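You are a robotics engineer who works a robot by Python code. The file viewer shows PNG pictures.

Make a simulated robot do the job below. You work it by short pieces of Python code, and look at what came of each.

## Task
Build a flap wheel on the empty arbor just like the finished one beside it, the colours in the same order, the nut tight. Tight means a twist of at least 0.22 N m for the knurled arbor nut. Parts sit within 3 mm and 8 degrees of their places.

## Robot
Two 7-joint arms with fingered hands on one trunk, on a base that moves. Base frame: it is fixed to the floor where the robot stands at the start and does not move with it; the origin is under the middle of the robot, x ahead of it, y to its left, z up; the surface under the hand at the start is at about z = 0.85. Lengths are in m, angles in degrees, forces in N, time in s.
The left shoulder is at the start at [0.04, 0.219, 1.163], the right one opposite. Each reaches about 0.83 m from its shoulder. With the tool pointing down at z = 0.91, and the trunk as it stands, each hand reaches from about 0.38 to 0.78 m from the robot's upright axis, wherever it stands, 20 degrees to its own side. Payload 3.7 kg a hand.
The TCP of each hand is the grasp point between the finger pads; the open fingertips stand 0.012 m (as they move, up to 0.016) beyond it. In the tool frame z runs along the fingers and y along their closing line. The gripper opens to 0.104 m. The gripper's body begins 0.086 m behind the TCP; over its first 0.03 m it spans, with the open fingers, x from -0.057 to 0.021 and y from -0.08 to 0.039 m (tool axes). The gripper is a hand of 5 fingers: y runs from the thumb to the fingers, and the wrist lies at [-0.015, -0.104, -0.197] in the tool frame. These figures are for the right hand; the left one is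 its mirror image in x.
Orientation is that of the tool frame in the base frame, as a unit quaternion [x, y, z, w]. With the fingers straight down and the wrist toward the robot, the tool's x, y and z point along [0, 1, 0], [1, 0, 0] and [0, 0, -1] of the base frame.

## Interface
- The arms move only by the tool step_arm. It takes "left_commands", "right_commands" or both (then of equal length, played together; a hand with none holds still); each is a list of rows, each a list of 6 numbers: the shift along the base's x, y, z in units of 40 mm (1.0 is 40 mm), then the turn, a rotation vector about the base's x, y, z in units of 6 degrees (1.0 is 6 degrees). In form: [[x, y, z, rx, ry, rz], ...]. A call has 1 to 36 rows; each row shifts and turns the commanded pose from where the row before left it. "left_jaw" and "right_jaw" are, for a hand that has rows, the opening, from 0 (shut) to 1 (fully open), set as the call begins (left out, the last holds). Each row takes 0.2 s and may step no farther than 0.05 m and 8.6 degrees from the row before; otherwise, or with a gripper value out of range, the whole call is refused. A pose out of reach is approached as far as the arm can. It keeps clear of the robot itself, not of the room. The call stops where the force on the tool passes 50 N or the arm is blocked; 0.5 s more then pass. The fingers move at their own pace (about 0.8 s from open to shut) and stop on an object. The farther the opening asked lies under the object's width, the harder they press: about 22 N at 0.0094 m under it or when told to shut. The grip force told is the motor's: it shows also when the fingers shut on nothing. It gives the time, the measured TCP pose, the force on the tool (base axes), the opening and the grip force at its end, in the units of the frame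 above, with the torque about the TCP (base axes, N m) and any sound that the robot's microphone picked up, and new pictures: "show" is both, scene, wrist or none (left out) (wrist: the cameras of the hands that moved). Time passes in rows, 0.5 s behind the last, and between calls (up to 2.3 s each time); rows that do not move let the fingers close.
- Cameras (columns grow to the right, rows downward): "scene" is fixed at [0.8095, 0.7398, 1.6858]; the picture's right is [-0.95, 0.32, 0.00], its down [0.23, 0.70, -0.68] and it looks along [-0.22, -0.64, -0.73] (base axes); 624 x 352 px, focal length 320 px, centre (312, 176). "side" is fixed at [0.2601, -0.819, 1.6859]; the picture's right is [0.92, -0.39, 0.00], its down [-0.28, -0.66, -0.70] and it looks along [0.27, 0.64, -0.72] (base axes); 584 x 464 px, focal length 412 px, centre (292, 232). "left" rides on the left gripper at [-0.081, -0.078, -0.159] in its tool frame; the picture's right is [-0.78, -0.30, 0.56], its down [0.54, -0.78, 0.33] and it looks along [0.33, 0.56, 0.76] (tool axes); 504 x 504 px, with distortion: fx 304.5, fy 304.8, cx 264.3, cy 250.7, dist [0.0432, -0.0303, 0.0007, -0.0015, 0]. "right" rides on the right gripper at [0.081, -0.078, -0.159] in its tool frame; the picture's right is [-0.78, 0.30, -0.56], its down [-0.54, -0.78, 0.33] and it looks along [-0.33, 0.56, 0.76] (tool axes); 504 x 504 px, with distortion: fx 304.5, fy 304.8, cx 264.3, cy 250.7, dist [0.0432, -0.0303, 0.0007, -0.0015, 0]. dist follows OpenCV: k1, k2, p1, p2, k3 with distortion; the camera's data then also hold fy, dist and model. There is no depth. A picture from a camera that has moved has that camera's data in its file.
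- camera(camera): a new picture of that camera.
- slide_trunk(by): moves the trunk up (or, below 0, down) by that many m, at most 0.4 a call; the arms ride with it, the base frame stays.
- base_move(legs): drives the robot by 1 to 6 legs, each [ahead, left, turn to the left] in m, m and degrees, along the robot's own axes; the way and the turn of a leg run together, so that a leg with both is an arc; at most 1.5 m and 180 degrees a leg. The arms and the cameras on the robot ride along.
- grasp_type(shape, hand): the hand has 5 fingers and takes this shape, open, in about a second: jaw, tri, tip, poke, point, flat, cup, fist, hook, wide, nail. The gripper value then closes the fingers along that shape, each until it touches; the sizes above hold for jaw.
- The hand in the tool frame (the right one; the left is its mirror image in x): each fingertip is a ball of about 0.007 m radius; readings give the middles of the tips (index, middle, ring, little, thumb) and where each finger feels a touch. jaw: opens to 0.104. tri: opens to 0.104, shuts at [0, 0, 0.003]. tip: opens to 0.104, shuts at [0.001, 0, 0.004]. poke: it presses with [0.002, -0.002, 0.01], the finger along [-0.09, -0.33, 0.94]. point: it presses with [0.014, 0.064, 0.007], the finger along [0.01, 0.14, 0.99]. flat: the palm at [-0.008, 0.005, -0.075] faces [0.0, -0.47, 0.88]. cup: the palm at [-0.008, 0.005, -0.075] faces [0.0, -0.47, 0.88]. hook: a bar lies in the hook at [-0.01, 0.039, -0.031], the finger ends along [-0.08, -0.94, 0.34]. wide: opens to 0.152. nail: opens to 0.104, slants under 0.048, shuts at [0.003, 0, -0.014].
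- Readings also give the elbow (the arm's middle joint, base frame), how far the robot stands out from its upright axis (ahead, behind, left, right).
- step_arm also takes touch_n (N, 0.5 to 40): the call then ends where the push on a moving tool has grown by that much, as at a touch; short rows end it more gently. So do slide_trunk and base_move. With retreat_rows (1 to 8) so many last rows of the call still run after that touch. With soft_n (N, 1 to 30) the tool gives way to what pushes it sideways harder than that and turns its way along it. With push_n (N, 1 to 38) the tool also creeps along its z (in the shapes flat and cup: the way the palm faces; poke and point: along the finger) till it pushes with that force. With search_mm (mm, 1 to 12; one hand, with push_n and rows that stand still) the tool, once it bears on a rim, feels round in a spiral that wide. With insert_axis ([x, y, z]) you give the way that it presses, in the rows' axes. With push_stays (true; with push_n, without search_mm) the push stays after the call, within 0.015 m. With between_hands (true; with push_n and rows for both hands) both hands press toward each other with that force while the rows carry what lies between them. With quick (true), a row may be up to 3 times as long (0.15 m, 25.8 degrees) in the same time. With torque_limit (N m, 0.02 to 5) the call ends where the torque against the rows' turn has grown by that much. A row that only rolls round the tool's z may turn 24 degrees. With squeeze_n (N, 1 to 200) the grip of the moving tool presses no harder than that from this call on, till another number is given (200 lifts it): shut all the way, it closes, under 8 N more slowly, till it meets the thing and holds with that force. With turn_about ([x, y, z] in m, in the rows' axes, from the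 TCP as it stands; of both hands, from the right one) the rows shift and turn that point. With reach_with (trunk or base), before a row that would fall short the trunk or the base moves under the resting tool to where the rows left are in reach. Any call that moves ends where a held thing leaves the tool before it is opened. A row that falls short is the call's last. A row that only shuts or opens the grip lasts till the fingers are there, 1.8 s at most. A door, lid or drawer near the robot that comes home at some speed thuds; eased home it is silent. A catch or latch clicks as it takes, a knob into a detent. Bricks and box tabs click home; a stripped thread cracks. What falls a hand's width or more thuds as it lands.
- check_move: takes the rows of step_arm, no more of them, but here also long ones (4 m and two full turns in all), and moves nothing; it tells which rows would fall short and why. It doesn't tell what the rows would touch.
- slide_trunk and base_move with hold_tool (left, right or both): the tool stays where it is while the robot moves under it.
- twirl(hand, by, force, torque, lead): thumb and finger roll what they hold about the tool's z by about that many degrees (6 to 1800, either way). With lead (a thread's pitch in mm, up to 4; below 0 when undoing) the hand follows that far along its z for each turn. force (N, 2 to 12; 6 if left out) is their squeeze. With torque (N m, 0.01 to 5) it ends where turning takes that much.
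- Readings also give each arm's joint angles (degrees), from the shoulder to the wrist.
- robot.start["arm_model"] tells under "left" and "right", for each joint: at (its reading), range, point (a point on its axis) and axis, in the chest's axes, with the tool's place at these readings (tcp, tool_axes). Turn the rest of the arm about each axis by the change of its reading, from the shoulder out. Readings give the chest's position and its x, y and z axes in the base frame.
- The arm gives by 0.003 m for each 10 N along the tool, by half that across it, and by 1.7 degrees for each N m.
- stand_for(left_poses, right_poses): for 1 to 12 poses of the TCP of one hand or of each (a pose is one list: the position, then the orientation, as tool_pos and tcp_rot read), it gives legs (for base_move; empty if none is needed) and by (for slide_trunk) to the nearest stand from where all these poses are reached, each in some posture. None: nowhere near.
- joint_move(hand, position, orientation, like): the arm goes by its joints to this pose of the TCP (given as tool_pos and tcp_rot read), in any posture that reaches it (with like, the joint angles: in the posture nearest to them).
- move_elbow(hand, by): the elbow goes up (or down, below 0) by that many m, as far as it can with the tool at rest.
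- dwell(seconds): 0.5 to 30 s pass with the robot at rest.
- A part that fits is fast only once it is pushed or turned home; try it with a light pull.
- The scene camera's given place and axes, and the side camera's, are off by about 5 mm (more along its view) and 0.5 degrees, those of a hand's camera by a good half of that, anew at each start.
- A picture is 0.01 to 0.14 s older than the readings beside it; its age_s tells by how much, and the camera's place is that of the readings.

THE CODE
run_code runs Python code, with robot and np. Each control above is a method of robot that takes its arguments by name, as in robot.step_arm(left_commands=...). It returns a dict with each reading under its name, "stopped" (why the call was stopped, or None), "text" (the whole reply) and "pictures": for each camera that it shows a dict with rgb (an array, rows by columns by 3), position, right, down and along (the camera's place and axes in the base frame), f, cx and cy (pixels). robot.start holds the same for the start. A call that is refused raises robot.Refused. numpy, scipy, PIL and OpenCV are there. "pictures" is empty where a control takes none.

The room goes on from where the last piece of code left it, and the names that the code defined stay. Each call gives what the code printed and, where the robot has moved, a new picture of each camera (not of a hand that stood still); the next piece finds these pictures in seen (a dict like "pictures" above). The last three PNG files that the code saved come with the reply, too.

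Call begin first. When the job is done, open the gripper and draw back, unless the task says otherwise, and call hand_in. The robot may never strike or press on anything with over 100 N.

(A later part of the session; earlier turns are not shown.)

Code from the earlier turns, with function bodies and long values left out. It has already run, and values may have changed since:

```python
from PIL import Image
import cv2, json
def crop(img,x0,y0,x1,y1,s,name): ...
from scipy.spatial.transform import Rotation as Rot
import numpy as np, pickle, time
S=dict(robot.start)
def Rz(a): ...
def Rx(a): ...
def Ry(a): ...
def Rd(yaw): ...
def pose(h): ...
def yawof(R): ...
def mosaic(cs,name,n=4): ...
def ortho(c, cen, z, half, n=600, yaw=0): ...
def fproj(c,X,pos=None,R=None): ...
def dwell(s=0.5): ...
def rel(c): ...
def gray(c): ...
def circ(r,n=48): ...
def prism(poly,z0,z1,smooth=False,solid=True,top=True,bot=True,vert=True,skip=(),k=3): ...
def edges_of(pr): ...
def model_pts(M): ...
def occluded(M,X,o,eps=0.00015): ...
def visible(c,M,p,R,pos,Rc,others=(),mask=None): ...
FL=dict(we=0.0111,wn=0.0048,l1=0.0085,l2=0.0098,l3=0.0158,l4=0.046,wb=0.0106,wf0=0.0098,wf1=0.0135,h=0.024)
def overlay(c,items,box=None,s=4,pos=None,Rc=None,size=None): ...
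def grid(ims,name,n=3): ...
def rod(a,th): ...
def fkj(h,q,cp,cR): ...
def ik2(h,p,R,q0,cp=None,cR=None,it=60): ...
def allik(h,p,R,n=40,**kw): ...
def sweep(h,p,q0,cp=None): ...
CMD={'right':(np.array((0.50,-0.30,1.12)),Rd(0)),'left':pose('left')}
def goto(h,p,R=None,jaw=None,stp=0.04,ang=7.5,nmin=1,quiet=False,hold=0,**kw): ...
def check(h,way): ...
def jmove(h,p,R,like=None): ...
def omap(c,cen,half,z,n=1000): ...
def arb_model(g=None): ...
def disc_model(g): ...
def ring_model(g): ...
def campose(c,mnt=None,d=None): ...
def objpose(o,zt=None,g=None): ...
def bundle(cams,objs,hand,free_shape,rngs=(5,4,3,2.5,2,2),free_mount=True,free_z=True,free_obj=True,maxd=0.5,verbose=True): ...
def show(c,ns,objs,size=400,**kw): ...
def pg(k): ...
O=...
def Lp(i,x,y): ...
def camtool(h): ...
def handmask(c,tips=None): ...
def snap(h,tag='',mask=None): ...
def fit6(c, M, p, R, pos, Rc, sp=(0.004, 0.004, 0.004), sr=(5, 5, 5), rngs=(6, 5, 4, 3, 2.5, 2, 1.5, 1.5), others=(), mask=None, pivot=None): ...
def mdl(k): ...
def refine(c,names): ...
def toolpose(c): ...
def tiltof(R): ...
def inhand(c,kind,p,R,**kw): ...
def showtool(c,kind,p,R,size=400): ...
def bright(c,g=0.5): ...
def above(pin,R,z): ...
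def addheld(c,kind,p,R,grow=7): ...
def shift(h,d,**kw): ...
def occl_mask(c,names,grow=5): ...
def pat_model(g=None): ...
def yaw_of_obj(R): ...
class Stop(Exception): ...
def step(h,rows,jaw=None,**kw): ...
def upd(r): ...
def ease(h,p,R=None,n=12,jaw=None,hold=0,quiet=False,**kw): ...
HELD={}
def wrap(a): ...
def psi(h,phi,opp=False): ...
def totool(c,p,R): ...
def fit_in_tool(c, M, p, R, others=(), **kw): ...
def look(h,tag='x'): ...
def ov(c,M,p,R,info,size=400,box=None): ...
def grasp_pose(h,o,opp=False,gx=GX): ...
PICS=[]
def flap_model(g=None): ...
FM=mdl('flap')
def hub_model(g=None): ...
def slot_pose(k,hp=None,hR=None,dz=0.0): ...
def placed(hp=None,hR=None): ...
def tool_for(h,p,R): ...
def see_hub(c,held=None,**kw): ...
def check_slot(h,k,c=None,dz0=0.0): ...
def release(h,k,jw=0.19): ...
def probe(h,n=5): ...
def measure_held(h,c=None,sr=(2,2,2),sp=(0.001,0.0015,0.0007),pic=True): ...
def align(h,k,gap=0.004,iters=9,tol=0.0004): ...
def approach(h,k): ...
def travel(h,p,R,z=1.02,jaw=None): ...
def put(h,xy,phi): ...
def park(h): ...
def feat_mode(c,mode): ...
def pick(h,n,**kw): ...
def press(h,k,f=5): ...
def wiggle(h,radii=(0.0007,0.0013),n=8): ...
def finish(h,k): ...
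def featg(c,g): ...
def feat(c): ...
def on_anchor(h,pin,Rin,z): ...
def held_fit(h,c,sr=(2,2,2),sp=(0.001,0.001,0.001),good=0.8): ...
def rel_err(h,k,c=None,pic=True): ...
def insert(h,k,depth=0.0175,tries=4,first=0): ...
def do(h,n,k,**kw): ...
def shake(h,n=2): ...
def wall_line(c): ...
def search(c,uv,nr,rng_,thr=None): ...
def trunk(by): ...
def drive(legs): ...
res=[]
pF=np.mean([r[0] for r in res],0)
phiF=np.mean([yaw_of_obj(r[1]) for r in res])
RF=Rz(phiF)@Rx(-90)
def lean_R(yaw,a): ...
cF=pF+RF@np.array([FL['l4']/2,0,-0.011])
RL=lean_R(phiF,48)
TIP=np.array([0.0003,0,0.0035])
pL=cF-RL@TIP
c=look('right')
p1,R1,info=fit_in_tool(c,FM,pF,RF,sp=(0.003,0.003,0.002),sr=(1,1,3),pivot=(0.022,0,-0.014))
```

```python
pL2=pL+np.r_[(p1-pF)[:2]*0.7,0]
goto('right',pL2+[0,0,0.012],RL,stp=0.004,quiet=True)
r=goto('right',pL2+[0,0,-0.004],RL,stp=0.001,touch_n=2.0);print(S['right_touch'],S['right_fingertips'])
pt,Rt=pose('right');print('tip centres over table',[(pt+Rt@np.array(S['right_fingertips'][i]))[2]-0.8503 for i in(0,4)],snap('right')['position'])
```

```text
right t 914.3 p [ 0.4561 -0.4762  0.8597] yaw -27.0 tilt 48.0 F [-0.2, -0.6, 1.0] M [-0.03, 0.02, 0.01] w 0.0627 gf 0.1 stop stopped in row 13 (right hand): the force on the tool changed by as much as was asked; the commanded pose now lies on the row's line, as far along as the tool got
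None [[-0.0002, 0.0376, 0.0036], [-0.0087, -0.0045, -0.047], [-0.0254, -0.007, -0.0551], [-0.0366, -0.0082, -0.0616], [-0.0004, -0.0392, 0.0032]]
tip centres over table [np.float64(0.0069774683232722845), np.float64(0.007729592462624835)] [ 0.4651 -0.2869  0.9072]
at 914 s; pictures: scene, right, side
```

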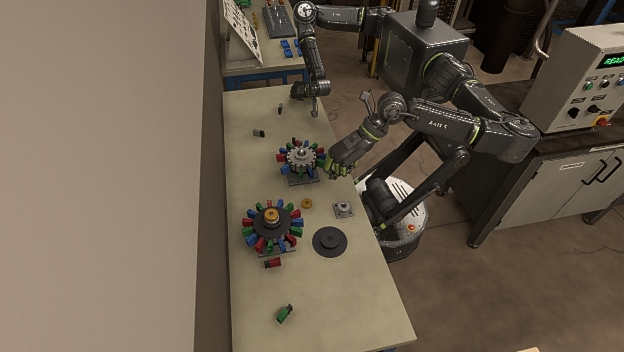

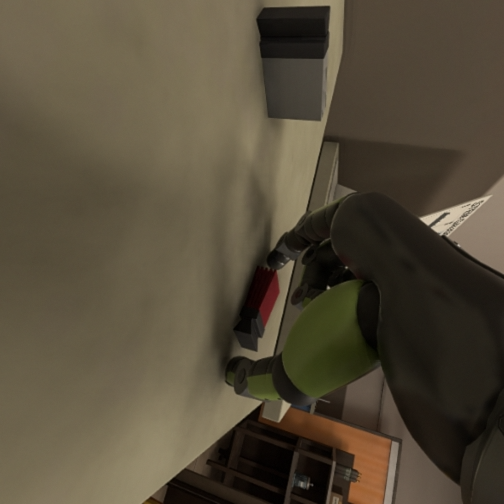

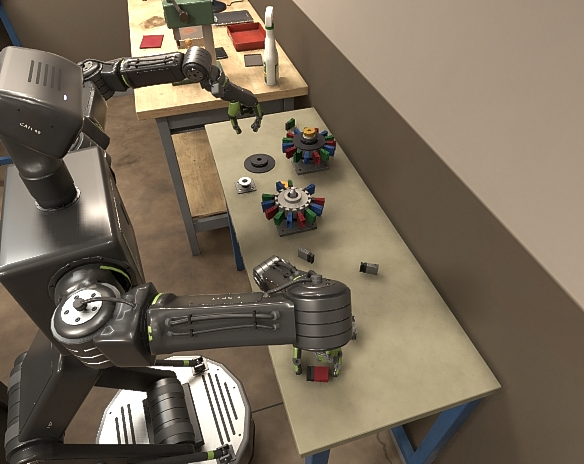

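```python
shift('right',(0,0,0.0003),quiet=True)
step('right',[[0]*6]*3,jaw=0.0,squeeze_n=5);print(S['right_width'],S['right_finger_force'],S['right_touch'])
pt,Rt=pose('right');pin,Rin=Rt.T@(pF-pt),Rt.T@RF
shift('right',(0,0,0.012),stp=0.002,hold=2);print(S['right_touch'])
c=look('right');pin1,Rin1,info=inhand(c,'flap',pin,Rin,sp=(0.003,0.003,0.003),sr=(6,8,6),pivot=(0.022,0,-0.011));print(pin*1000,pin1*1000,Rot.from_matrix(Rin1@Rin.T).as_rotvec(degrees=True),info['inl'],info['n'])
Image.fromarray(showtool(c,'flap',pin1,Rin1,700)).save('a.png')
```

```text
0.0409 4.9 [[0.0005, 0.0209, 0.0038], None, None, None, [-0.0006, -0.024, 0.003]]
right t 918.9 p [ 0.4565 -0.4771  0.8724] yaw -27.0 tilt 48.0 F [0.3, -0.6, -0.7] M [-0.01, 0.0, -0.04] w 0.0409 gf 5.1 stop None
[[-0.0003, 0.0213, 0.0039], None, None, None, [-0.0003, -0.0234, 0.0031]]
[ 10.8045 -21.4659  -3.4789] [  8.7845 -23.9772  -2.0414] [-1.0072 -0.002   0.4263] 0.81 91
at 919 s; pictures: scene, right, side, a.png
```

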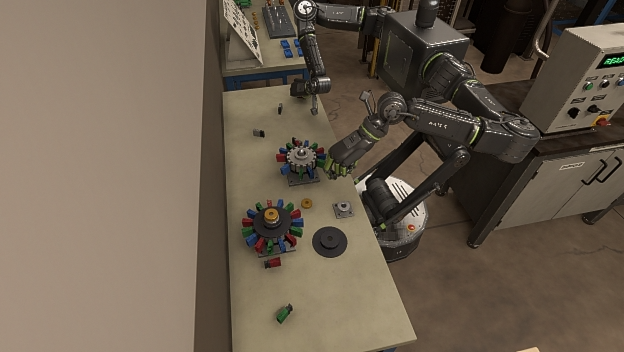

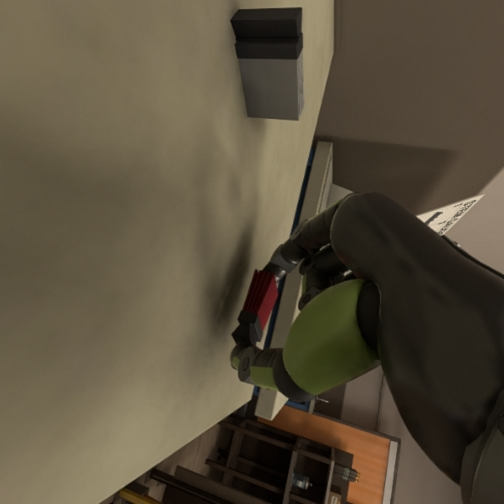

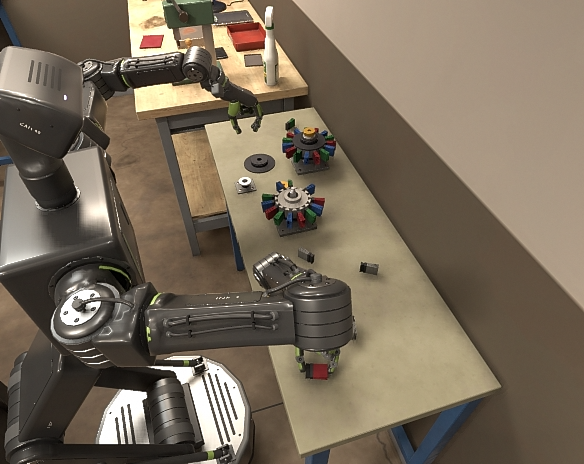

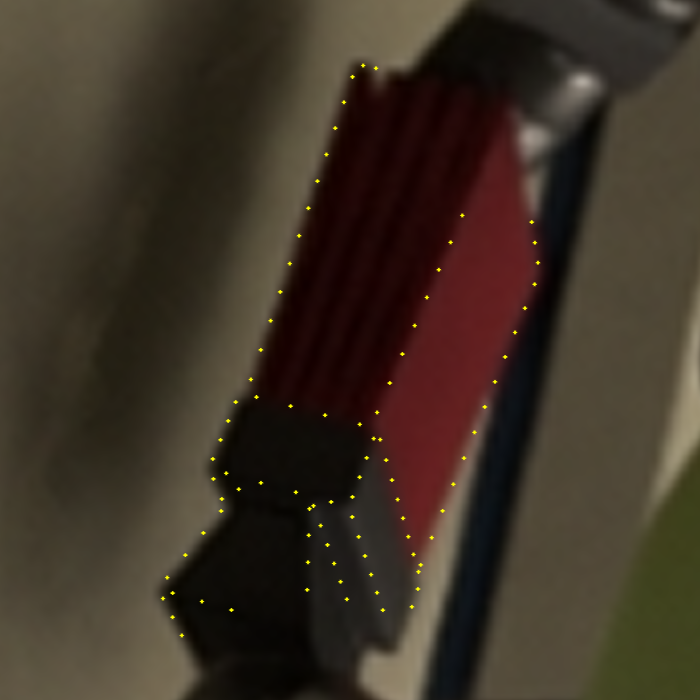

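```python
HELD['right']=['R1',pin1,Rin1]
xyN=np.array([0.46,-0.33]);phiN=45
RN=Rz(phiN);pN=np.r_[xyN,0.8503+FL['h']]-RN@np.array([FL['l4']/2,0,0]);ptN,RtN=tool_for('right',pN,RN);print(ptN,yawof(RtN),tiltof(RtN))
way=[(np.r_[CMD['right'][0][:2],0.89],RL),(np.r_[CMD['right'][0][:2],0.89],lean_R(phiF,0)),(np.r_[ptN[:2],0.89],lean_R(phiN,0)),(np.r_[ptN[:2],0.895],RtN),(ptN,RtN)]
print(check('right',way)['text'])
for q in([-0.058,0.04,-0.045],[-0.058,0.0,-0.06],[-0.015,-0.104,-0.197],[-0.057,0.039,-0.1]): print(ptN+RtN@np.array(q))
o=dict(kind='flap',x=pN[0],y=pN[1],yaw=phiN);p,R=grasp_pose('left',o);print(check('left',[(p+[0,0,0.14],R),(p,R)])['text'].split('\n')[0])
```

```text
[ 0.4644 -0.3321  0.8711] 46.24109413317851 41.959608698714256
every row is in reach
right fingertips at the last pose, as now bent (base frame): [[0.481, -0.312, 0.868], [0.495, -0.365, 0.908], [0.506, -0.378, 0.903], [0.514, -0.388, 0.899], [0.443, -0.353, 0.869]]
[ 0.545  -0.3539  0.8656]
[ 0.5246 -0.3897  0.8769]
[ 0.4962 -0.5055  1.0081]
[ 0.5705 -0.3794  0.9071]
left hand would fall short: row 1, 2 (row 1: the arm would meet the other arm; short by 0.041 m and 4.0 degrees; the last pose is in reach with the trunk moved by -0.2 m; with reach_with the robot looks for a place from which the rows are in reach)
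at 919 s; pictures: scene, side
```

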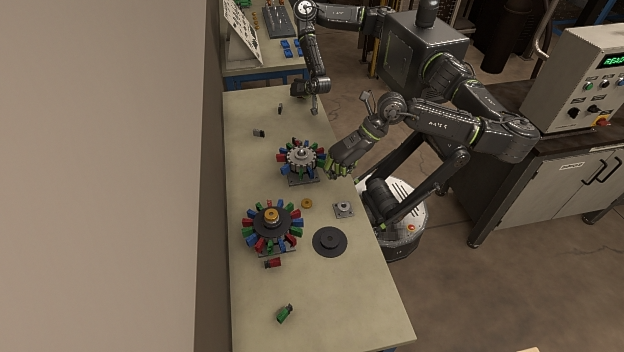

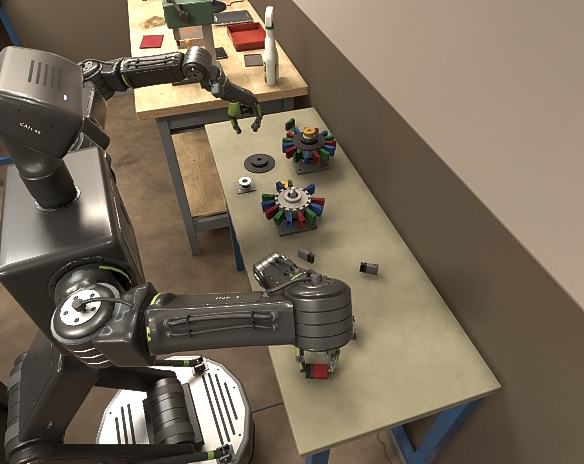

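```python
xyN=np.array([0.46,-0.29]);pN=np.r_[xyN,0.8503+FL['h']]-RN@np.array([FL['l4']/2,0,0]);ptN,RtN=tool_for('right',pN,RN)
way=[(np.r_[CMD['right'][0][:2],0.888],RL),(np.r_[CMD['right'][0][:2],0.888],lean_R(phiF,0)),(np.r_[ptN[:2],0.888],lean_R(phiN,0)),(np.r_[ptN[:2],0.89],RtN)]
r=check('right',way+[(ptN,RtN)]);assert 'every row' in r['text'],r['text']
def remeasure(h,piv):
    c=look(h);n,pin,Rin=HELD[h];p,R,info=inhand(c,'flap',pin,Rin,sp=(0.002,0.002,0.002),sr=(4,8,4),pivot=piv);print((p*1000).round(1),Rot.from_matrix(R@Rin.T).as_rotvec(degrees=True).round(1),info['inl'],S[h+'_touch']);PICS.append(showtool(c,'flap',p,R))
    assert info['inl']>0.55;HELD[h]=[n,p,R]
PICS.clear()
try:
    for (p,R),n in zip(way,(4,16,20,14)):
        ease('right',p,R,n=n,quiet=True);remeasure('right',(0.022,0,-0.011))
finally: grid(PICS,'a.png',2)
```

```text
[  8.5 -24.2  -1.8] [-0.1  0.2 -0.4] 0.86 [[0.0007, 0.0209, 0.0046], None, None, None, [-0.0005, -0.0237, 0.0018]]
[  9.1 -24.5  -2.9] [ 0.2 -0.   0.1] 0.99 [[0.0, 0.0214, 0.0044], None, None, None, [-0.0005, -0.0241, 0.0025]]
[  9.  -24.3  -2.6] [ 0.  -0.2 -0. ] 0.95 [[0.0005, 0.0213, 0.0046], None, None, None, [-0.0001, -0.0243, 0.0032]]
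[  8.9 -24.   -1.8] [ 0.1 -0.2  0.3] 0.97 [[-0.0011, 0.021, 0.0046], None, None, None, [-0.0002, -0.0251, 0.0035]]
at 931 s; pictures: scene, right, side, a.png
```

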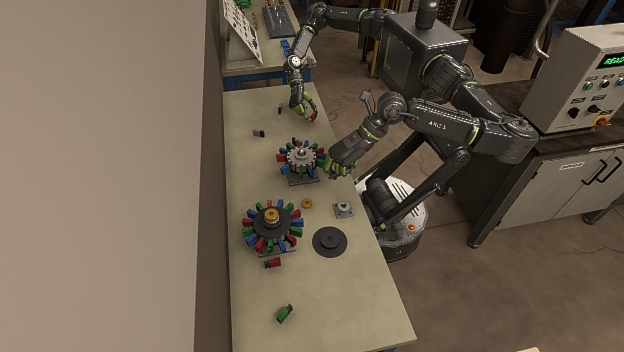

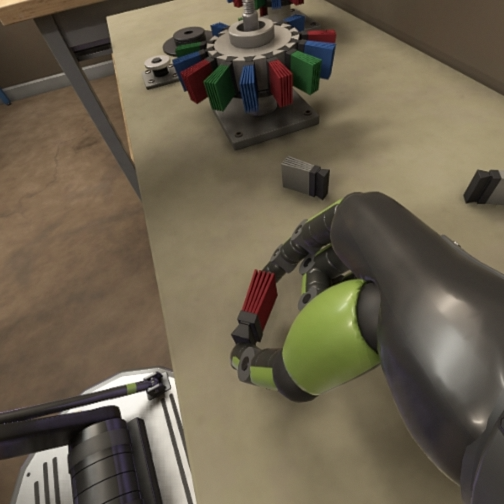

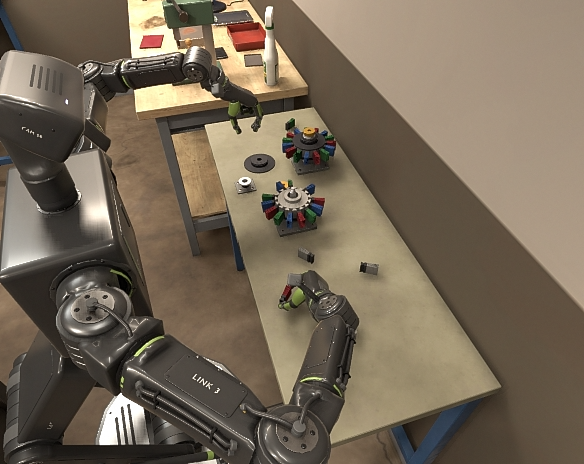

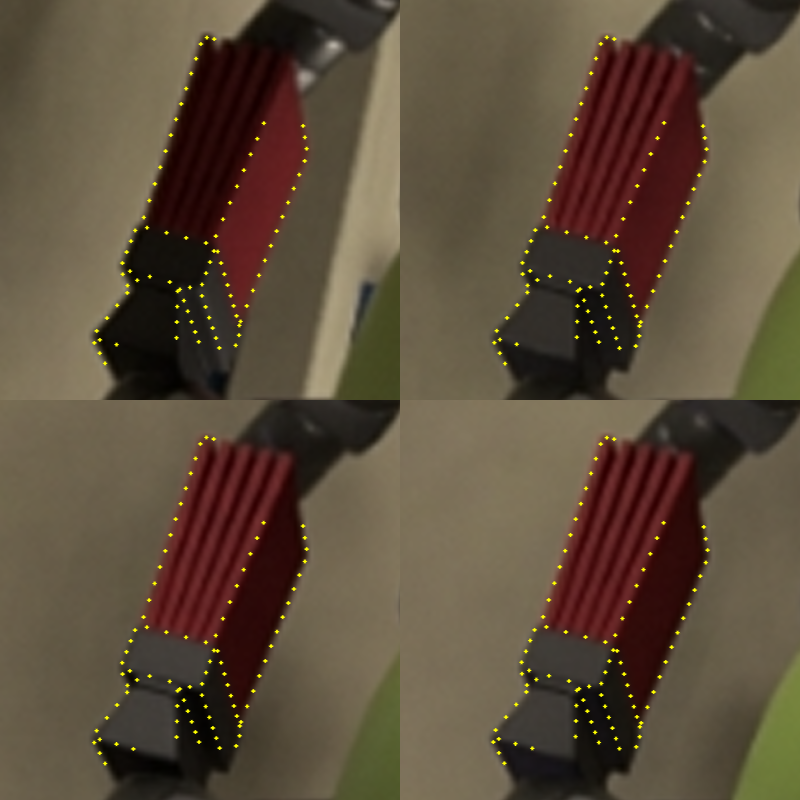

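```python
ptN,RtN=tool_for('right',pN,RN)
r=goto('right',ptN+[0,0,0.006],RtN,stp=0.002,touch_n=2);assert not r['stopped']
r=goto('right',ptN+[0,0,-0.005],RtN,stp=0.001,touch_n=1.8);print((CMD['right'][0]-ptN)*1000,S['right_touch'])
assert r['stopped'] and CMD['right'][0][2]-ptN[2]<0.003
step('right',[[0]*6]*4,jaw=0.62);HELD['right']=None
shift('right',(0,0,0.04),stp=0.008,hold=1)
O['R1'].update(x=pN[0],y=pN[1],yaw=phiN)
c=look('right');p1,R1,info=fit6(c,FM,*objpose(O['R1']),*campose(c),sp=(0.004,0.004,0.001),sr=(3,3,5),pivot=(0.022,0,-0.014));print((p1-pN)*1000,R1[:,2],yaw_of_obj(R1),info['inl'])
O['R1'].update(x=p1[0],y=p1[1],yaw=yaw_of_obj(R1))
Image.fromarray(show(c,['R1'],O,size=500)).save('a.png')
ease('right',(0.50,-0.42,1.0),Rd(30),n=12);travel('right',(0.56,-0.60,1.06),Rd(0))
upd(robot.grasp_type(shape='tri',hand='right'))
```

```text
right t 932.3 p [ 0.4656 -0.2937  0.8784] yaw 45.6 tilt 42.2 F [-0.2, -0.1, -0.3] M [-0.02, 0.02, 0.03] w 0.0405 gf 5.2 stop None
right t 935.0 p [ 0.4653 -0.2935  0.8691] yaw 45.7 tilt 42.2 F [0.9, 0.2, 1.9] M [0.03, -0.01, -0.02] w 0.0409 gf 4.9 stop stopped in row 11 (right hand): the force on the tool changed by as much as was asked; the commanded pose now lies on the row's line, as far along as the tool got
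[ 0.6449 -1.189  -2.0942] [[0.0002, 0.0215, 0.0043], None, None, None, [-0.0003, -0.0246, 0.0027]]
right t 938.4 p [ 0.4654 -0.2945  0.911 ] yaw 45.8 tilt 42.1 F [-0.6, 0.2, 1.0] M [0.01, 0.02, -0.01] w 0.0659 gf 0.1 stop None
[-0.2414 -1.3044 -0.0389] [0.0061 0.0059 1.    ] 44.22898201930326 0.92
right t 941.7 p [ 0.4997 -0.419   1.001 ] yaw 30.4 tilt 0.3 F [0.5, 0.1, 0.4] M [0.0, 0.01, -0.01] w 0.0659 gf 0.1 stop None
at 946 s; pictures: scene, right, side, a.png
```

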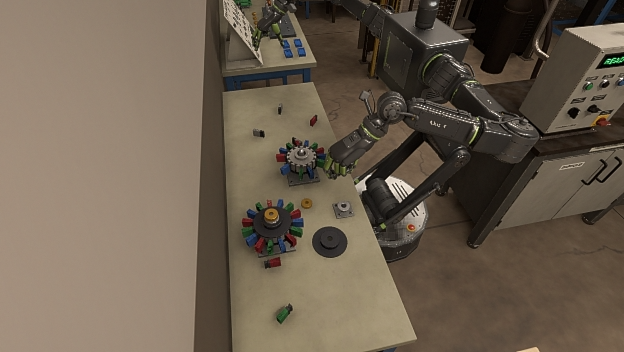

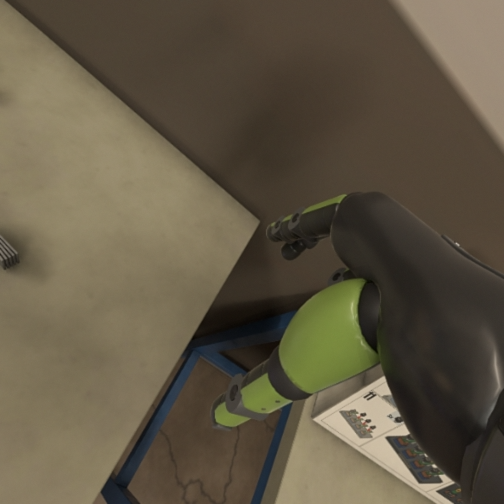

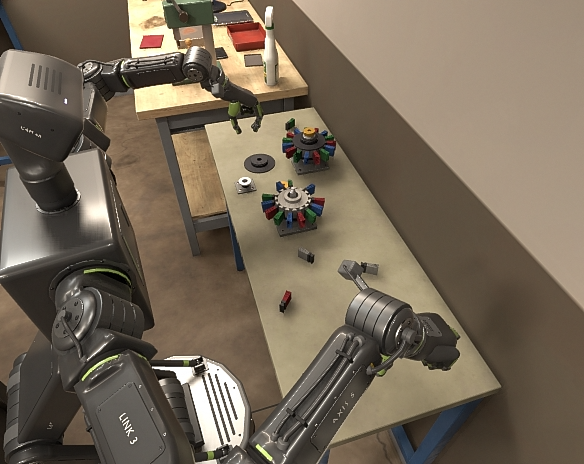

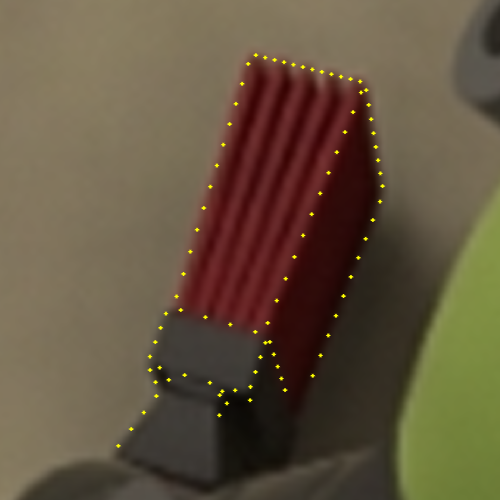

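```python
PICS.clear()
try:
    do('left','R1',2)
    travel('left',(0.54,0.18,1.05),Rd(0))
finally: grid(PICS,'a.png',3)
```

```text
R1 seen [ 1.3 -2.   1.8] yaw 44.8 131 0.22 0.87
  anchor (np.float64(0.004043549938335778), 0.0003) [0.8769 0.8771 0.876 ]
  grip 0.0047 6.3 [[-0.0093, 0.0044, 0.0029], [0.0087, 0.0053, 0.004], None, None, [0.0002, -0.0073, 0.0033]]
  held [-29.2  -0.9  -2.7] yaw 89.9 up [1.6 1.5] 88 0.16 0.88 w 0.0047
  held [-29.4  -0.8  -1.9] yaw 89.6 up [ 1.5 -0.2] 86 0.18 0.79 w 0.0041
  align 0 err [-0.96 -0.03 -0.51] rot [ 0.5  0.1 -0.3] hub [-0.4 -0.9  2.4] yaw 0.17 0.82 pin [-29.4  -0.8  -1.8] 0.89
  align 1 err [-0.39 -0.1  -0.14] rot [ 0.3  0.2 -0.4] hub [-0.4 -1.   2.4] yaw 0.22 0.83 pin [-29.4  -0.8  -1.8] 0.83
  slot 2 off [1.9 0.1 8.1] rot [-2.1  6.8  0.2] 117 0.8 hub yaw 0.23 0.83
  hub seen [-0.7  0.1  3.2] 0.82 [-0.0031, -0.0003, 0.0036]
left t 985.7 p [0.6269 0.0063 0.9441] yaw -41.2 tilt 0.4 F [0.7, -0.6, 1.5] M [0.01, -0.04, 0.02] w 0.0001 gf 0.1 stop stopped in row 16 (left hand): the force on the tool changed by as much as was asked; the commanded pose now lies on the row's line, as far along as the tool got
  pressed to [ 1.1  0.2 -1.7] [[-0.0018, 0.0014, 0.0088], None, None, None, None]
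  slot 2 off [0.5 0.  1.3] rot [-0.5  4.9  0.6] 109 0.84 hub yaw 1.22 0.82
at 993 s; pictures: scene, right, side, a.png
```

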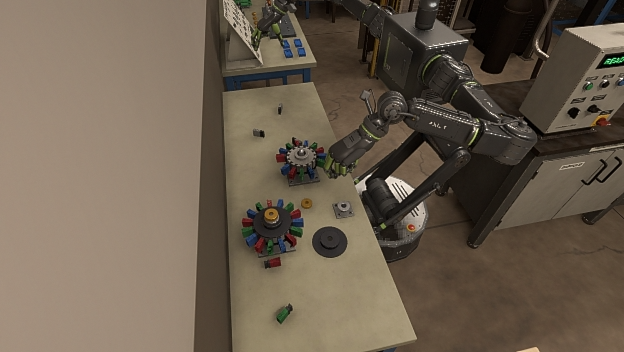

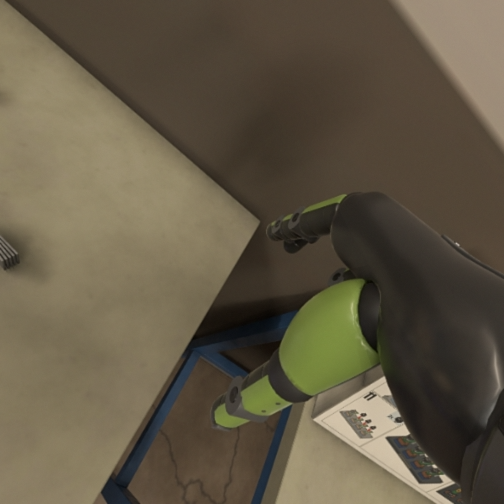

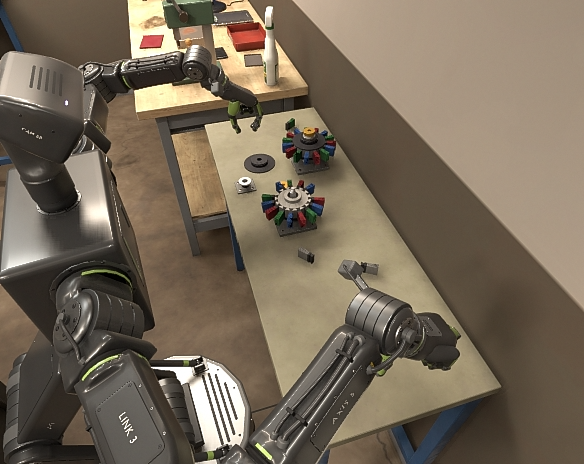

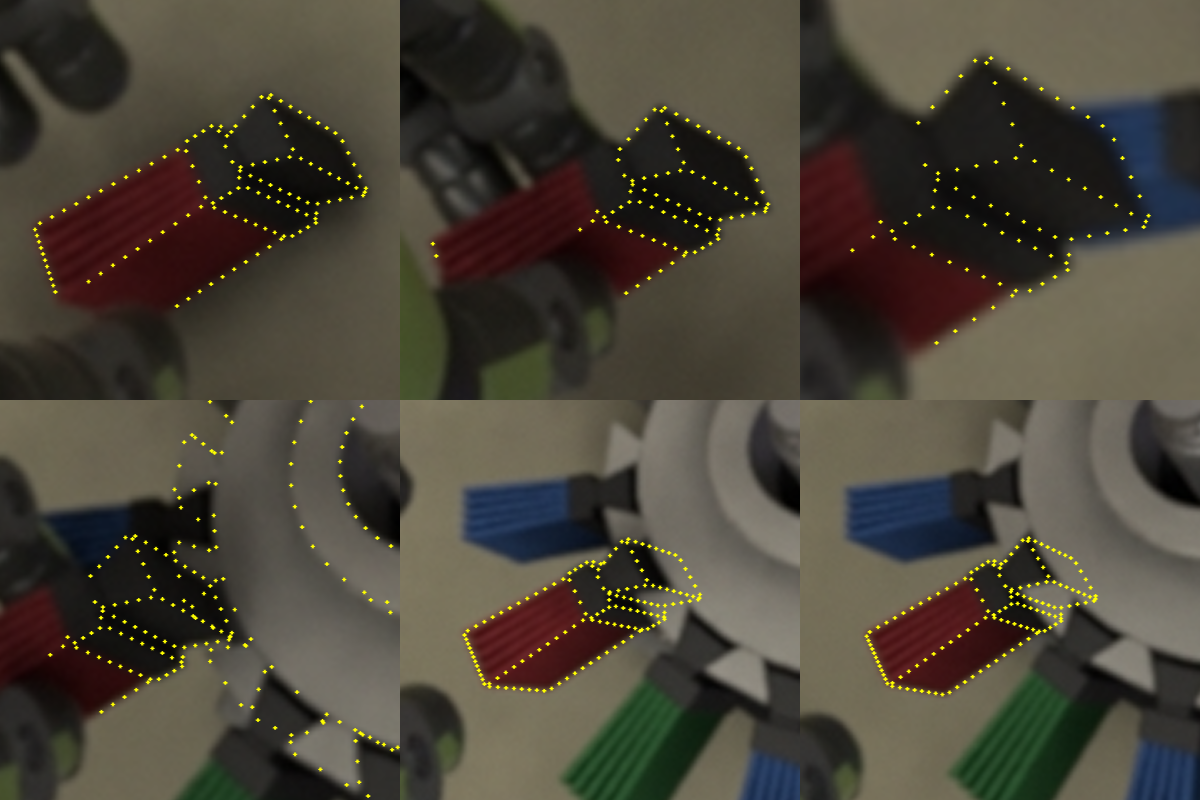

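```python
step('right',[[0]*6]*2,jaw=0.3)
travel('right',(0.52,-0.60,1.06),Rd(0))
drive([[0.0,0.28,0],[0.11,0,0]])
p,R=grasp_pose('left',O['G5']);print(check('left',[(p+[0,0,0.14],R),(p,R)])['text'].split('\n')[0])
for k in(0,5):
    p,R=slot_pose(k);p=p+R@[0.03,0,0.01];R=Rd(24*k-90);print(k,check('left',[(p+[0,0,0.08],R),(p,R)])['text'].split('\n')[0])
```

```text
None [0.1918, 0.082, -0.0]
every row is in reach
0 every row is in reach
5 every row is in reach
at 999 s; pictures: scene, right, left, side
```

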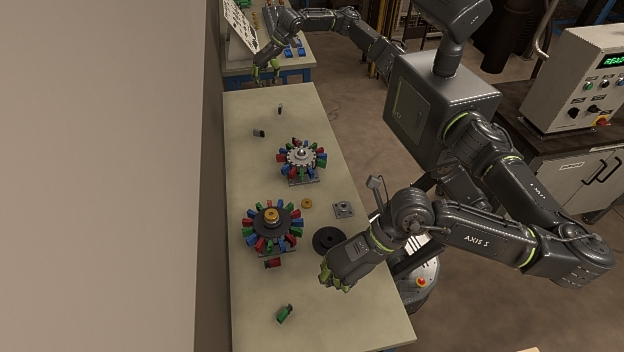

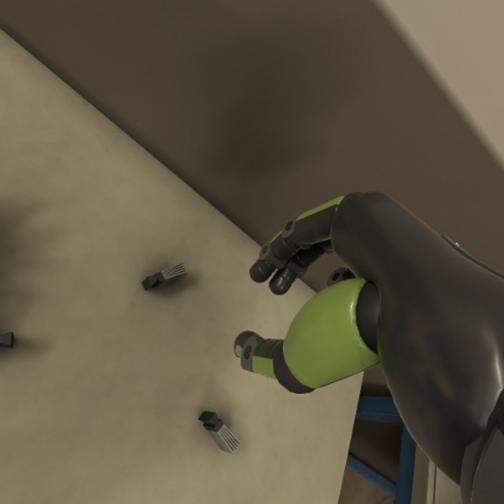

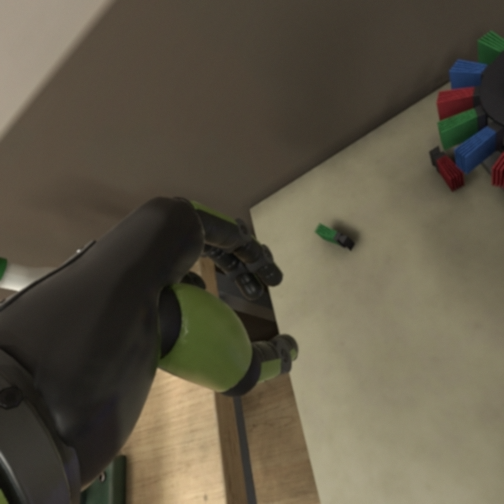

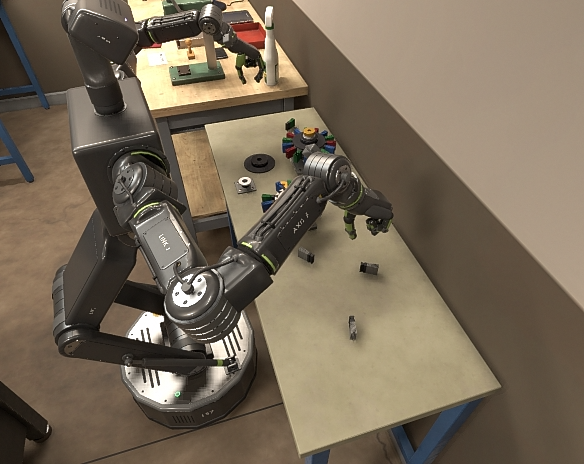

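```python
PICS.clear()
try:
    do('left','G5',0)
    travel('left',(0.66,0.36,1.04),Rd(-30))
finally: grid(PICS,'a.png',3)
```

```text
G5 seen [ 0.2 -1.4  0.1] yaw 31.1 131 0.18 0.77
  anchor (np.float64(0.0043073493940017915), 0.0003) [0.8772 0.8773 0.8763]
  grip 0.0091 5.6 [[-0.0075, 0.0047, 0.0044], [0.0095, 0.0051, 0.0033], None, None, [-0.0001, -0.0072, 0.0027]]
  held [-29.    0.   -1.2] yaw 91.1 up [ 2.3 -1. ] 83 0.15 0.77 w 0.0088
  held [-29.    0.6  -1.7] yaw 92.5 up [2.9 0.3] 82 0.17 0.91 w 0.007
  align 0 err [ 1.01  0.39 -2.4 ] rot [-0.2 -0.2 -0.4] hub [0.9 0.5 0.7] yaw 1.17 0.84 pin [-28.9   0.6  -1.8] 0.87
  align 1 err [ 0.02 -0.31  0.25] rot [-0.1 -0.2 -0.2] hub [0.9 0.2 0.9] yaw 1.14 0.85 pin [-29.    0.6  -1.8] 0.85
  slot 0 off [ 0.1 -0.   1.2] rot [0.4 3.5 1.1] 109 0.71 hub yaw 1.16 0.87
at 1035 s; pictures: scene, left, side, a.png
```

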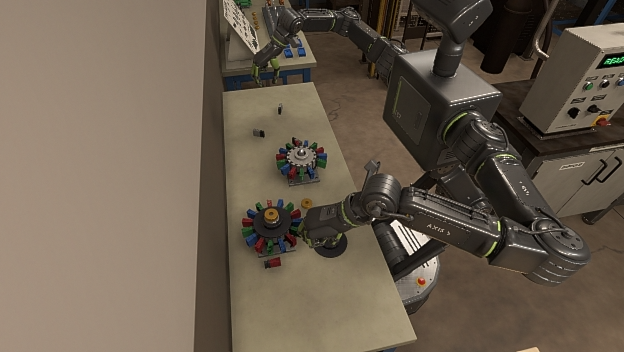

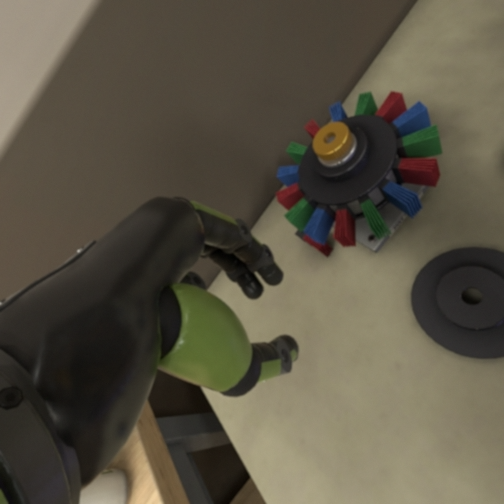

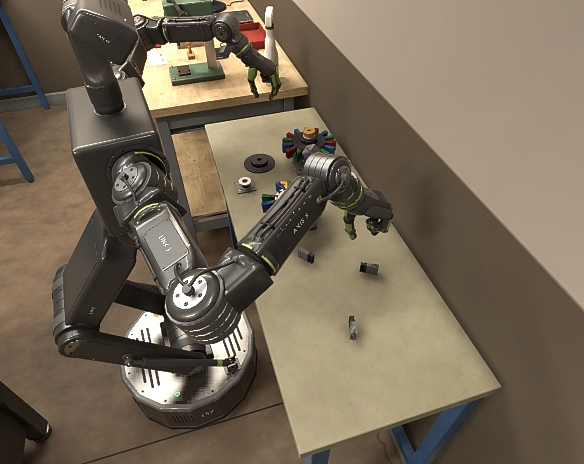

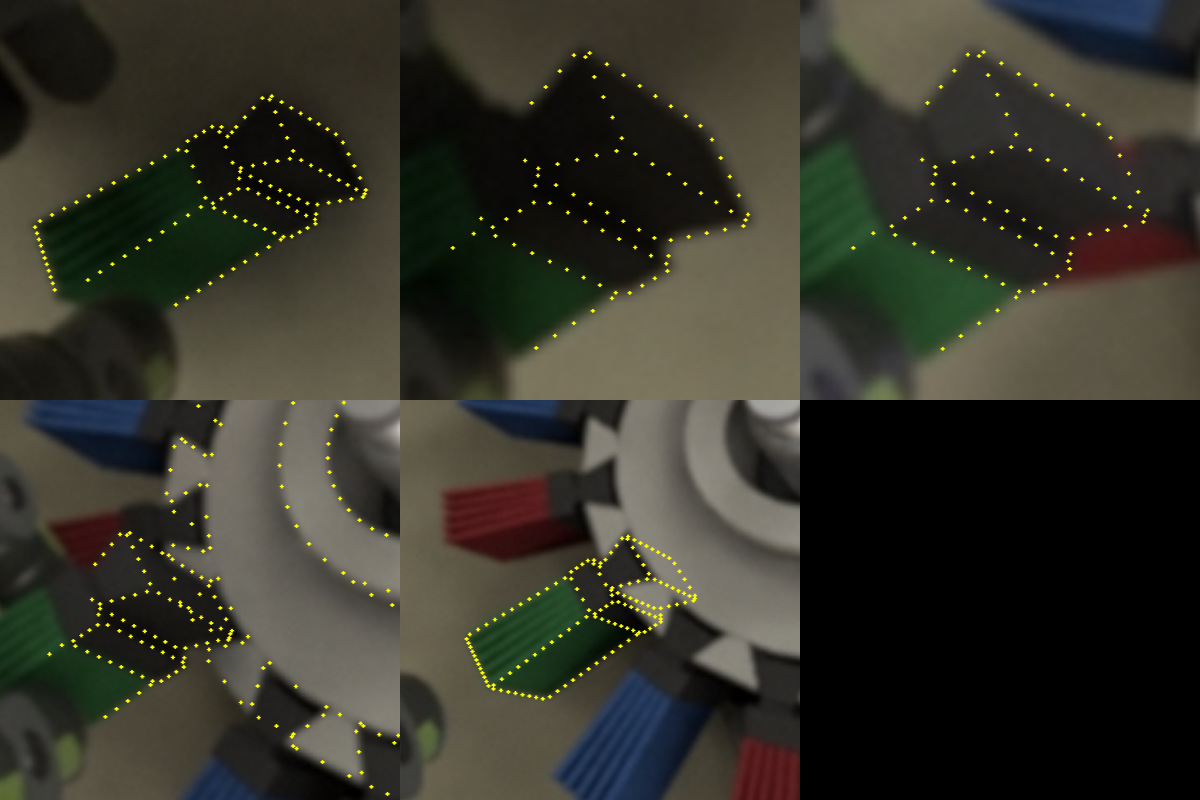

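```python
upd(robot.grasp_type(shape='tip',hand='left'))
p5,R5_=objpose(O['R5']);c5=p5+R5_@np.array([FL['l4']/2,0,-0.008]);yaw5=O['R5']['yaw']-180
RL=lean_R(yaw5,40);side=Rd(yaw5)[:,0];pL=c5-RL@np.array([0,0,0.0035]);print(pL,side)
way=[(pL+side*0.08+[0,0,0.10],lean_R(yaw5,0)),(pL+side*0.06+[0,0,0.04],RL),(pL+side*0.06,RL),(pL,RL)]
r=check('left',way);print(r['text']);assert 'every row' in r['text']
ease('left',*way[0],n=8,jaw=0.6,quiet=True);ease('left',*way[1],n=12)
r=goto('left',pL+side*0.045+[0,0,0.002],RL,stp=0.004,touch_n=2.5,hold=2)
c=look('left');p1,R1,info=fit_in_tool(c,FM,p5,R5_,sp=(0.003,0.003,0.0015),sr=(0.5,0.5,3),pivot=(0.022,0,-0.014));print((p1-p5)*1000,yaw_of_obj(R1),info['inl'],c['tp']-c['cp'])
Image.fromarray(ov(c,FM,p1,R1,info,size=800,box=(180,180,430,430))).save('a.png')
```

```text
[0.7764 0.2912 0.8733] [0.0756 0.9971 0.    ]
every row is in reach
left fingertips at the last pose, as now bent (base frame): [[0.832, 0.285, 0.873], [0.774, 0.326, 0.901], [0.772, 0.346, 0.9], [0.772, 0.359, 0.899], [0.716, 0.294, 0.873]]
left t 1040.9 p [0.7793 0.3516 0.9145] yaw -4.3 tilt 39.8 F [0.1, -0.5, 0.3] M [0.0, 0.0, 0.0] w 0.0634 gf 0.0 stop None
left t 1043.6 p [0.7774 0.3357 0.874 ] yaw -4.3 tilt 39.8 F [-0.3, -0.4, 0.7] M [0.03, 0.03, -0.02] w 0.0634 gf 0.0 stop None
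[0.4758 1.0841 1.5833] 176.0688224877213 0.86 [-0.0024 -0.0004 -0.0013]
at 1044 s; pictures: scene, left, side, a.png
```

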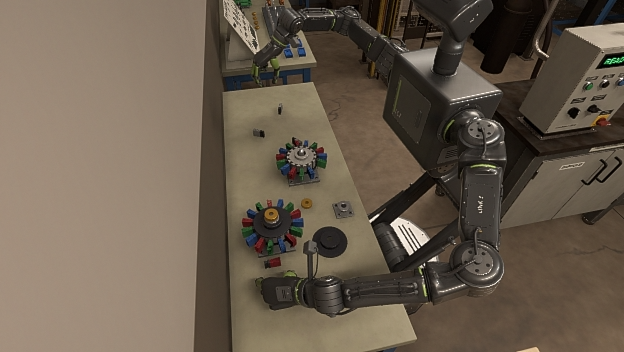

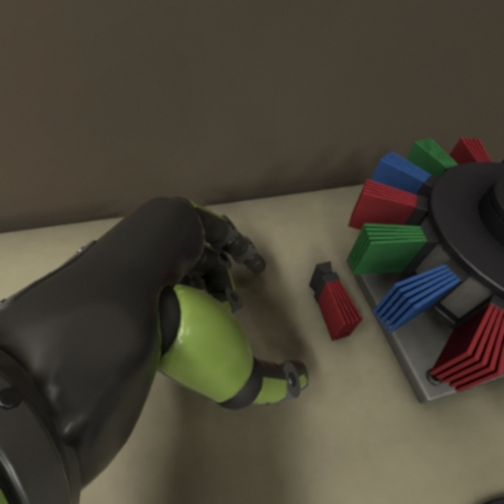

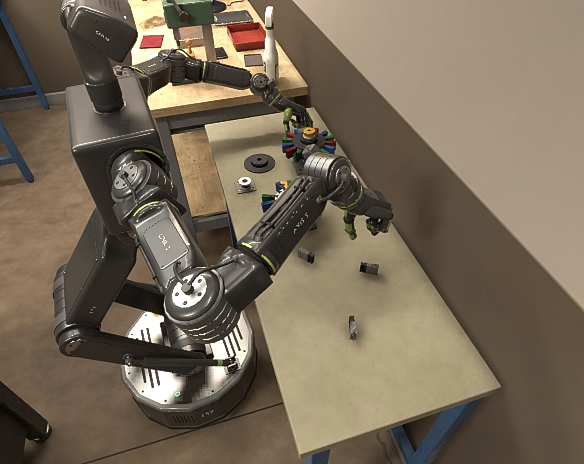

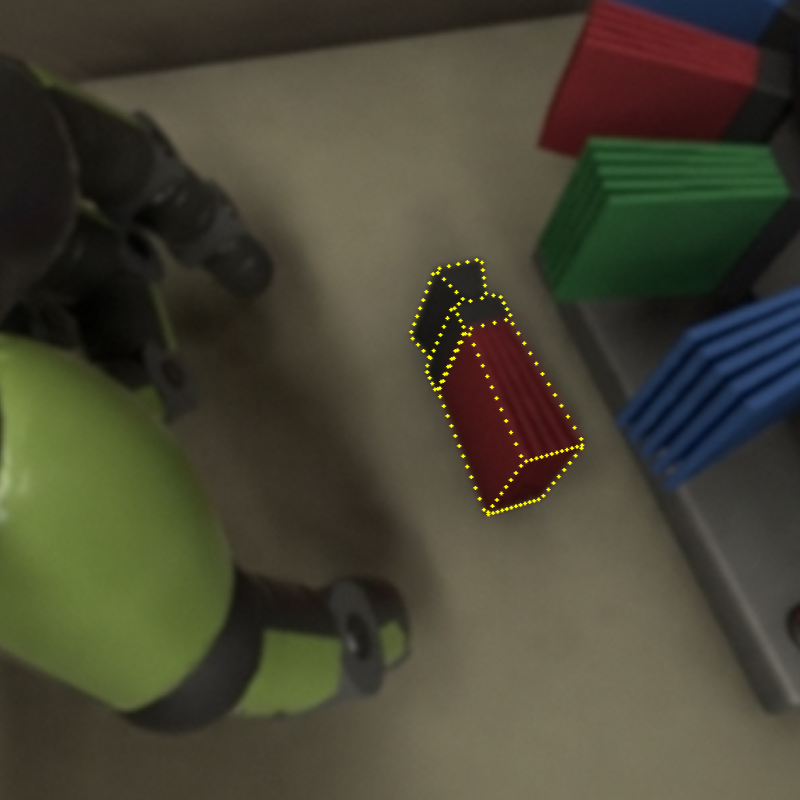

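```python
pL2=pL+(p1-p5)
r=goto('left',pL2+side*0.015,RL,stp=0.003,touch_n=2,quiet=True);assert not r['stopped']
c=look('left');p1,R1,info=fit_in_tool(c,FM,p1,R1,sp=(0.002,0.002,0.001),sr=(0.5,0.5,3),pivot=(0.022,0,-0.014));print((p1-p5)*1000,info['inl']);PICS.clear();PICS.append(ov(c,FM,p1,R1,info,size=600,box=(180,180,430,430)))
pL2=pL+(p1-p5)
r=goto('left',pL2,RL,stp=0.002,touch_n=2);assert not r['stopped']
step('left',[[0]*6]*3,jaw=0.0,squeeze_n=5);print(S['left_width'],S['left_finger_force'],S['left_touch'])
assert 0.035<S['left_width']<0.05
HELD['left']=['R5',RL.T@(p1-pL2),RL.T@R1]
shift('left',side*0.003+[0,0,0.003],stp=0.002,quiet=True)
r=shift('left',side*0.05+[0,0,0.003],stp=0.004,touch_n=2.5);assert not r['stopped']
remeasure('left',(0.022,0,-0.008))
grid([cv2.resize(i,(600,600)) for i in PICS],'a.png',2)
```

```text
[0.4816 1.5189 2.2284] 0.76
left t 1047.9 p [0.7756 0.2922 0.8767] yaw -4.3 tilt 39.8 F [0.1, -0.8, 0.1] M [0.0, 0.02, -0.01] w 0.0634 gf 0.1 stop None
0.0399 4.9 [[-0.0001, 0.0197, 0.0041], None, None, None, [-0.0008, -0.0251, 0.0028]]
left t 1053.8 p [0.7794 0.3454 0.883 ] yaw -4.2 tilt 39.8 F [0.0, -0.1, -0.6] M [0.0, 0.05, 0.05] w 0.0399 gf 5.2 stop None
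[-5.3 19.5 -1.9] [ 1.9  0.3 -0.7] 0.74 [[0.0005, 0.0196, 0.0042], None, None, None, [-0.0002, -0.0258, 0.0031]]
at 1054 s; pictures: scene, left, side, a.png
```

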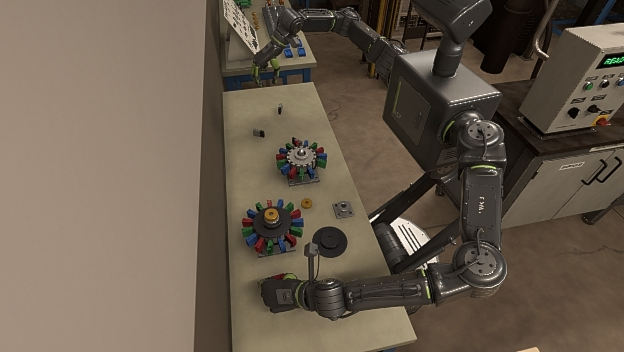

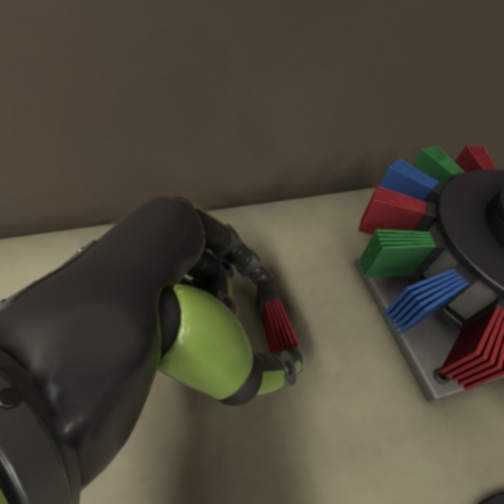

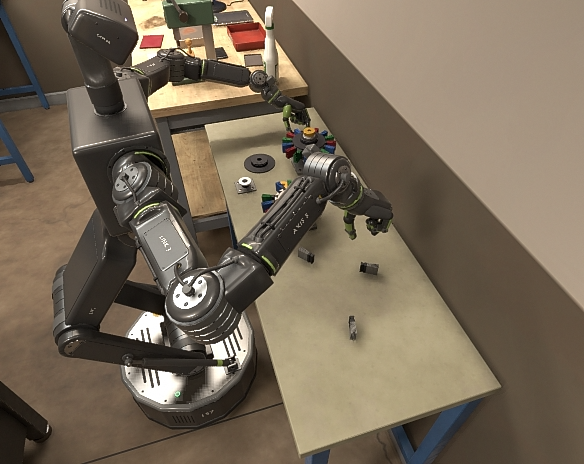

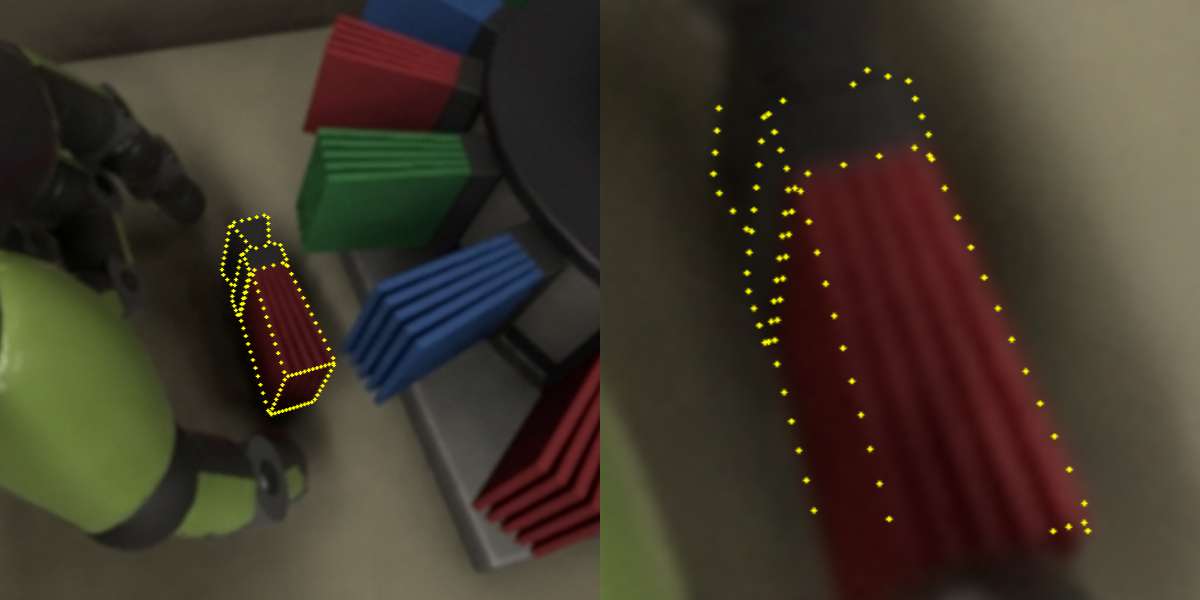

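```python
phiN=150;RN=Rz(phiN);xyN=np.array([0.67,0.42]);pN=np.r_[xyN,0.8503+FL['h']]-RN@np.array([FL['l4']/2,0,0]);ptN,RtN=tool_for('left',pN,RN)
r=check('left',[(ptN+[0,0,0.01],RtN),(ptN,RtN)]);assert 'every row' in r['text'],r['text']
PICS.clear()
try:
    ease('left',ptN+[0,0,0.01],RtN,n=14,quiet=True);remeasure('left',(0.022,0,-0.008));ptN,RtN=tool_for('left',pN,RN)
    r=goto('left',ptN+[0,0,-0.006],RtN,stp=0.001,touch_n=1.8);print((CMD['left'][0]-ptN)*1000)
    assert r['stopped'] and CMD['left'][0][2]-ptN[2]<0.004
    step('left',[[0]*6]*4,jaw=0.62);HELD['left']=None
    shift('left',(0,0,0.04),stp=0.008,hold=1,quiet=True)
    O['R5'].update(x=pN[0],y=pN[1],yaw=phiN)
    c=look('left');p1,R1,info=fit6(c,FM,*objpose(O['R5']),*campose(c),sp=(0.004,0.004,0.001),sr=(3,3,5),pivot=(0.022,0,-0.014));print((p1-pN)*1000,R1[:,2],yaw_of_obj(R1),info['inl'])
    assert info['inl']>0.55
    O['R5'].update(x=p1[0],y=p1[1],yaw=yaw_of_obj(R1))
    ease('left',(0.66,0.42,1.0),Rd(0),n=10,quiet=True);upd(robot.grasp_type(shape='tri',hand='left'))
    do('left','R5',5)
finally: grid(PICS,'a.png',3)
```

```text
[-5.3 19.5 -1.6] [0.6 0.1 0.2] 0.78 [[-0.0003, 0.0202, 0.0036], None, None, None, [-0.0002, -0.025, 0.003]]
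left t 1059.8 p [0.6732 0.4204 0.8767] yaw -29.3 tilt 39.9 F [0.6, -0.1, 1.6] M [0.01, 0.03, 0.01] w 0.0399 gf 5.0 stop stopped in row 11 (left hand): the force on the tool changed by as much as was asked; the commanded pose now lies on the row's line, as far along as the tool got
[-0.7612 -0.4417  3.3552]
[-0.0981  0.531   0.0115] [-0.0021 -0.0077  1.    ] 151.22858586264775 0.73
R5 seen [ 0.2 -0.1  0.6] yaw 151.6 125 0.17 0.8
  anchor (np.float64(0.0033779044661266244), 0.0003) [0.8759 0.8759 0.8762]
  grip 0.0089 6.1 [[-0.0086, 0.0034, 0.0037], [0.0086, 0.0054, 0.0034], None, None, [0.0, -0.0065, 0.003]]
  held [-30.1  -1.2  -1.9] yaw 89.3 up [ 1.6 -1.5] 90 0.25 0.71 w 0.0089
  held [-30.1  -1.   -2.2] yaw 88.5 up [ 2.7 -1.1] 90 0.21 0.88 w 0.0089
  align 0 err [ 0.23 -0.2  -0.94] rot [ 0.3 -0.2 -0.2] hub [0.2 0.3 2.1] yaw 1.21 0.88 pin [-30.1  -1.1  -2.1] 0.82
  slot 5 off [0.8 0.  1.8] rot [0.4 5.4 0.2] 109 0.85 hub yaw 1.22 0.85
at 1095 s; pictures: scene, left, side, a.png
```

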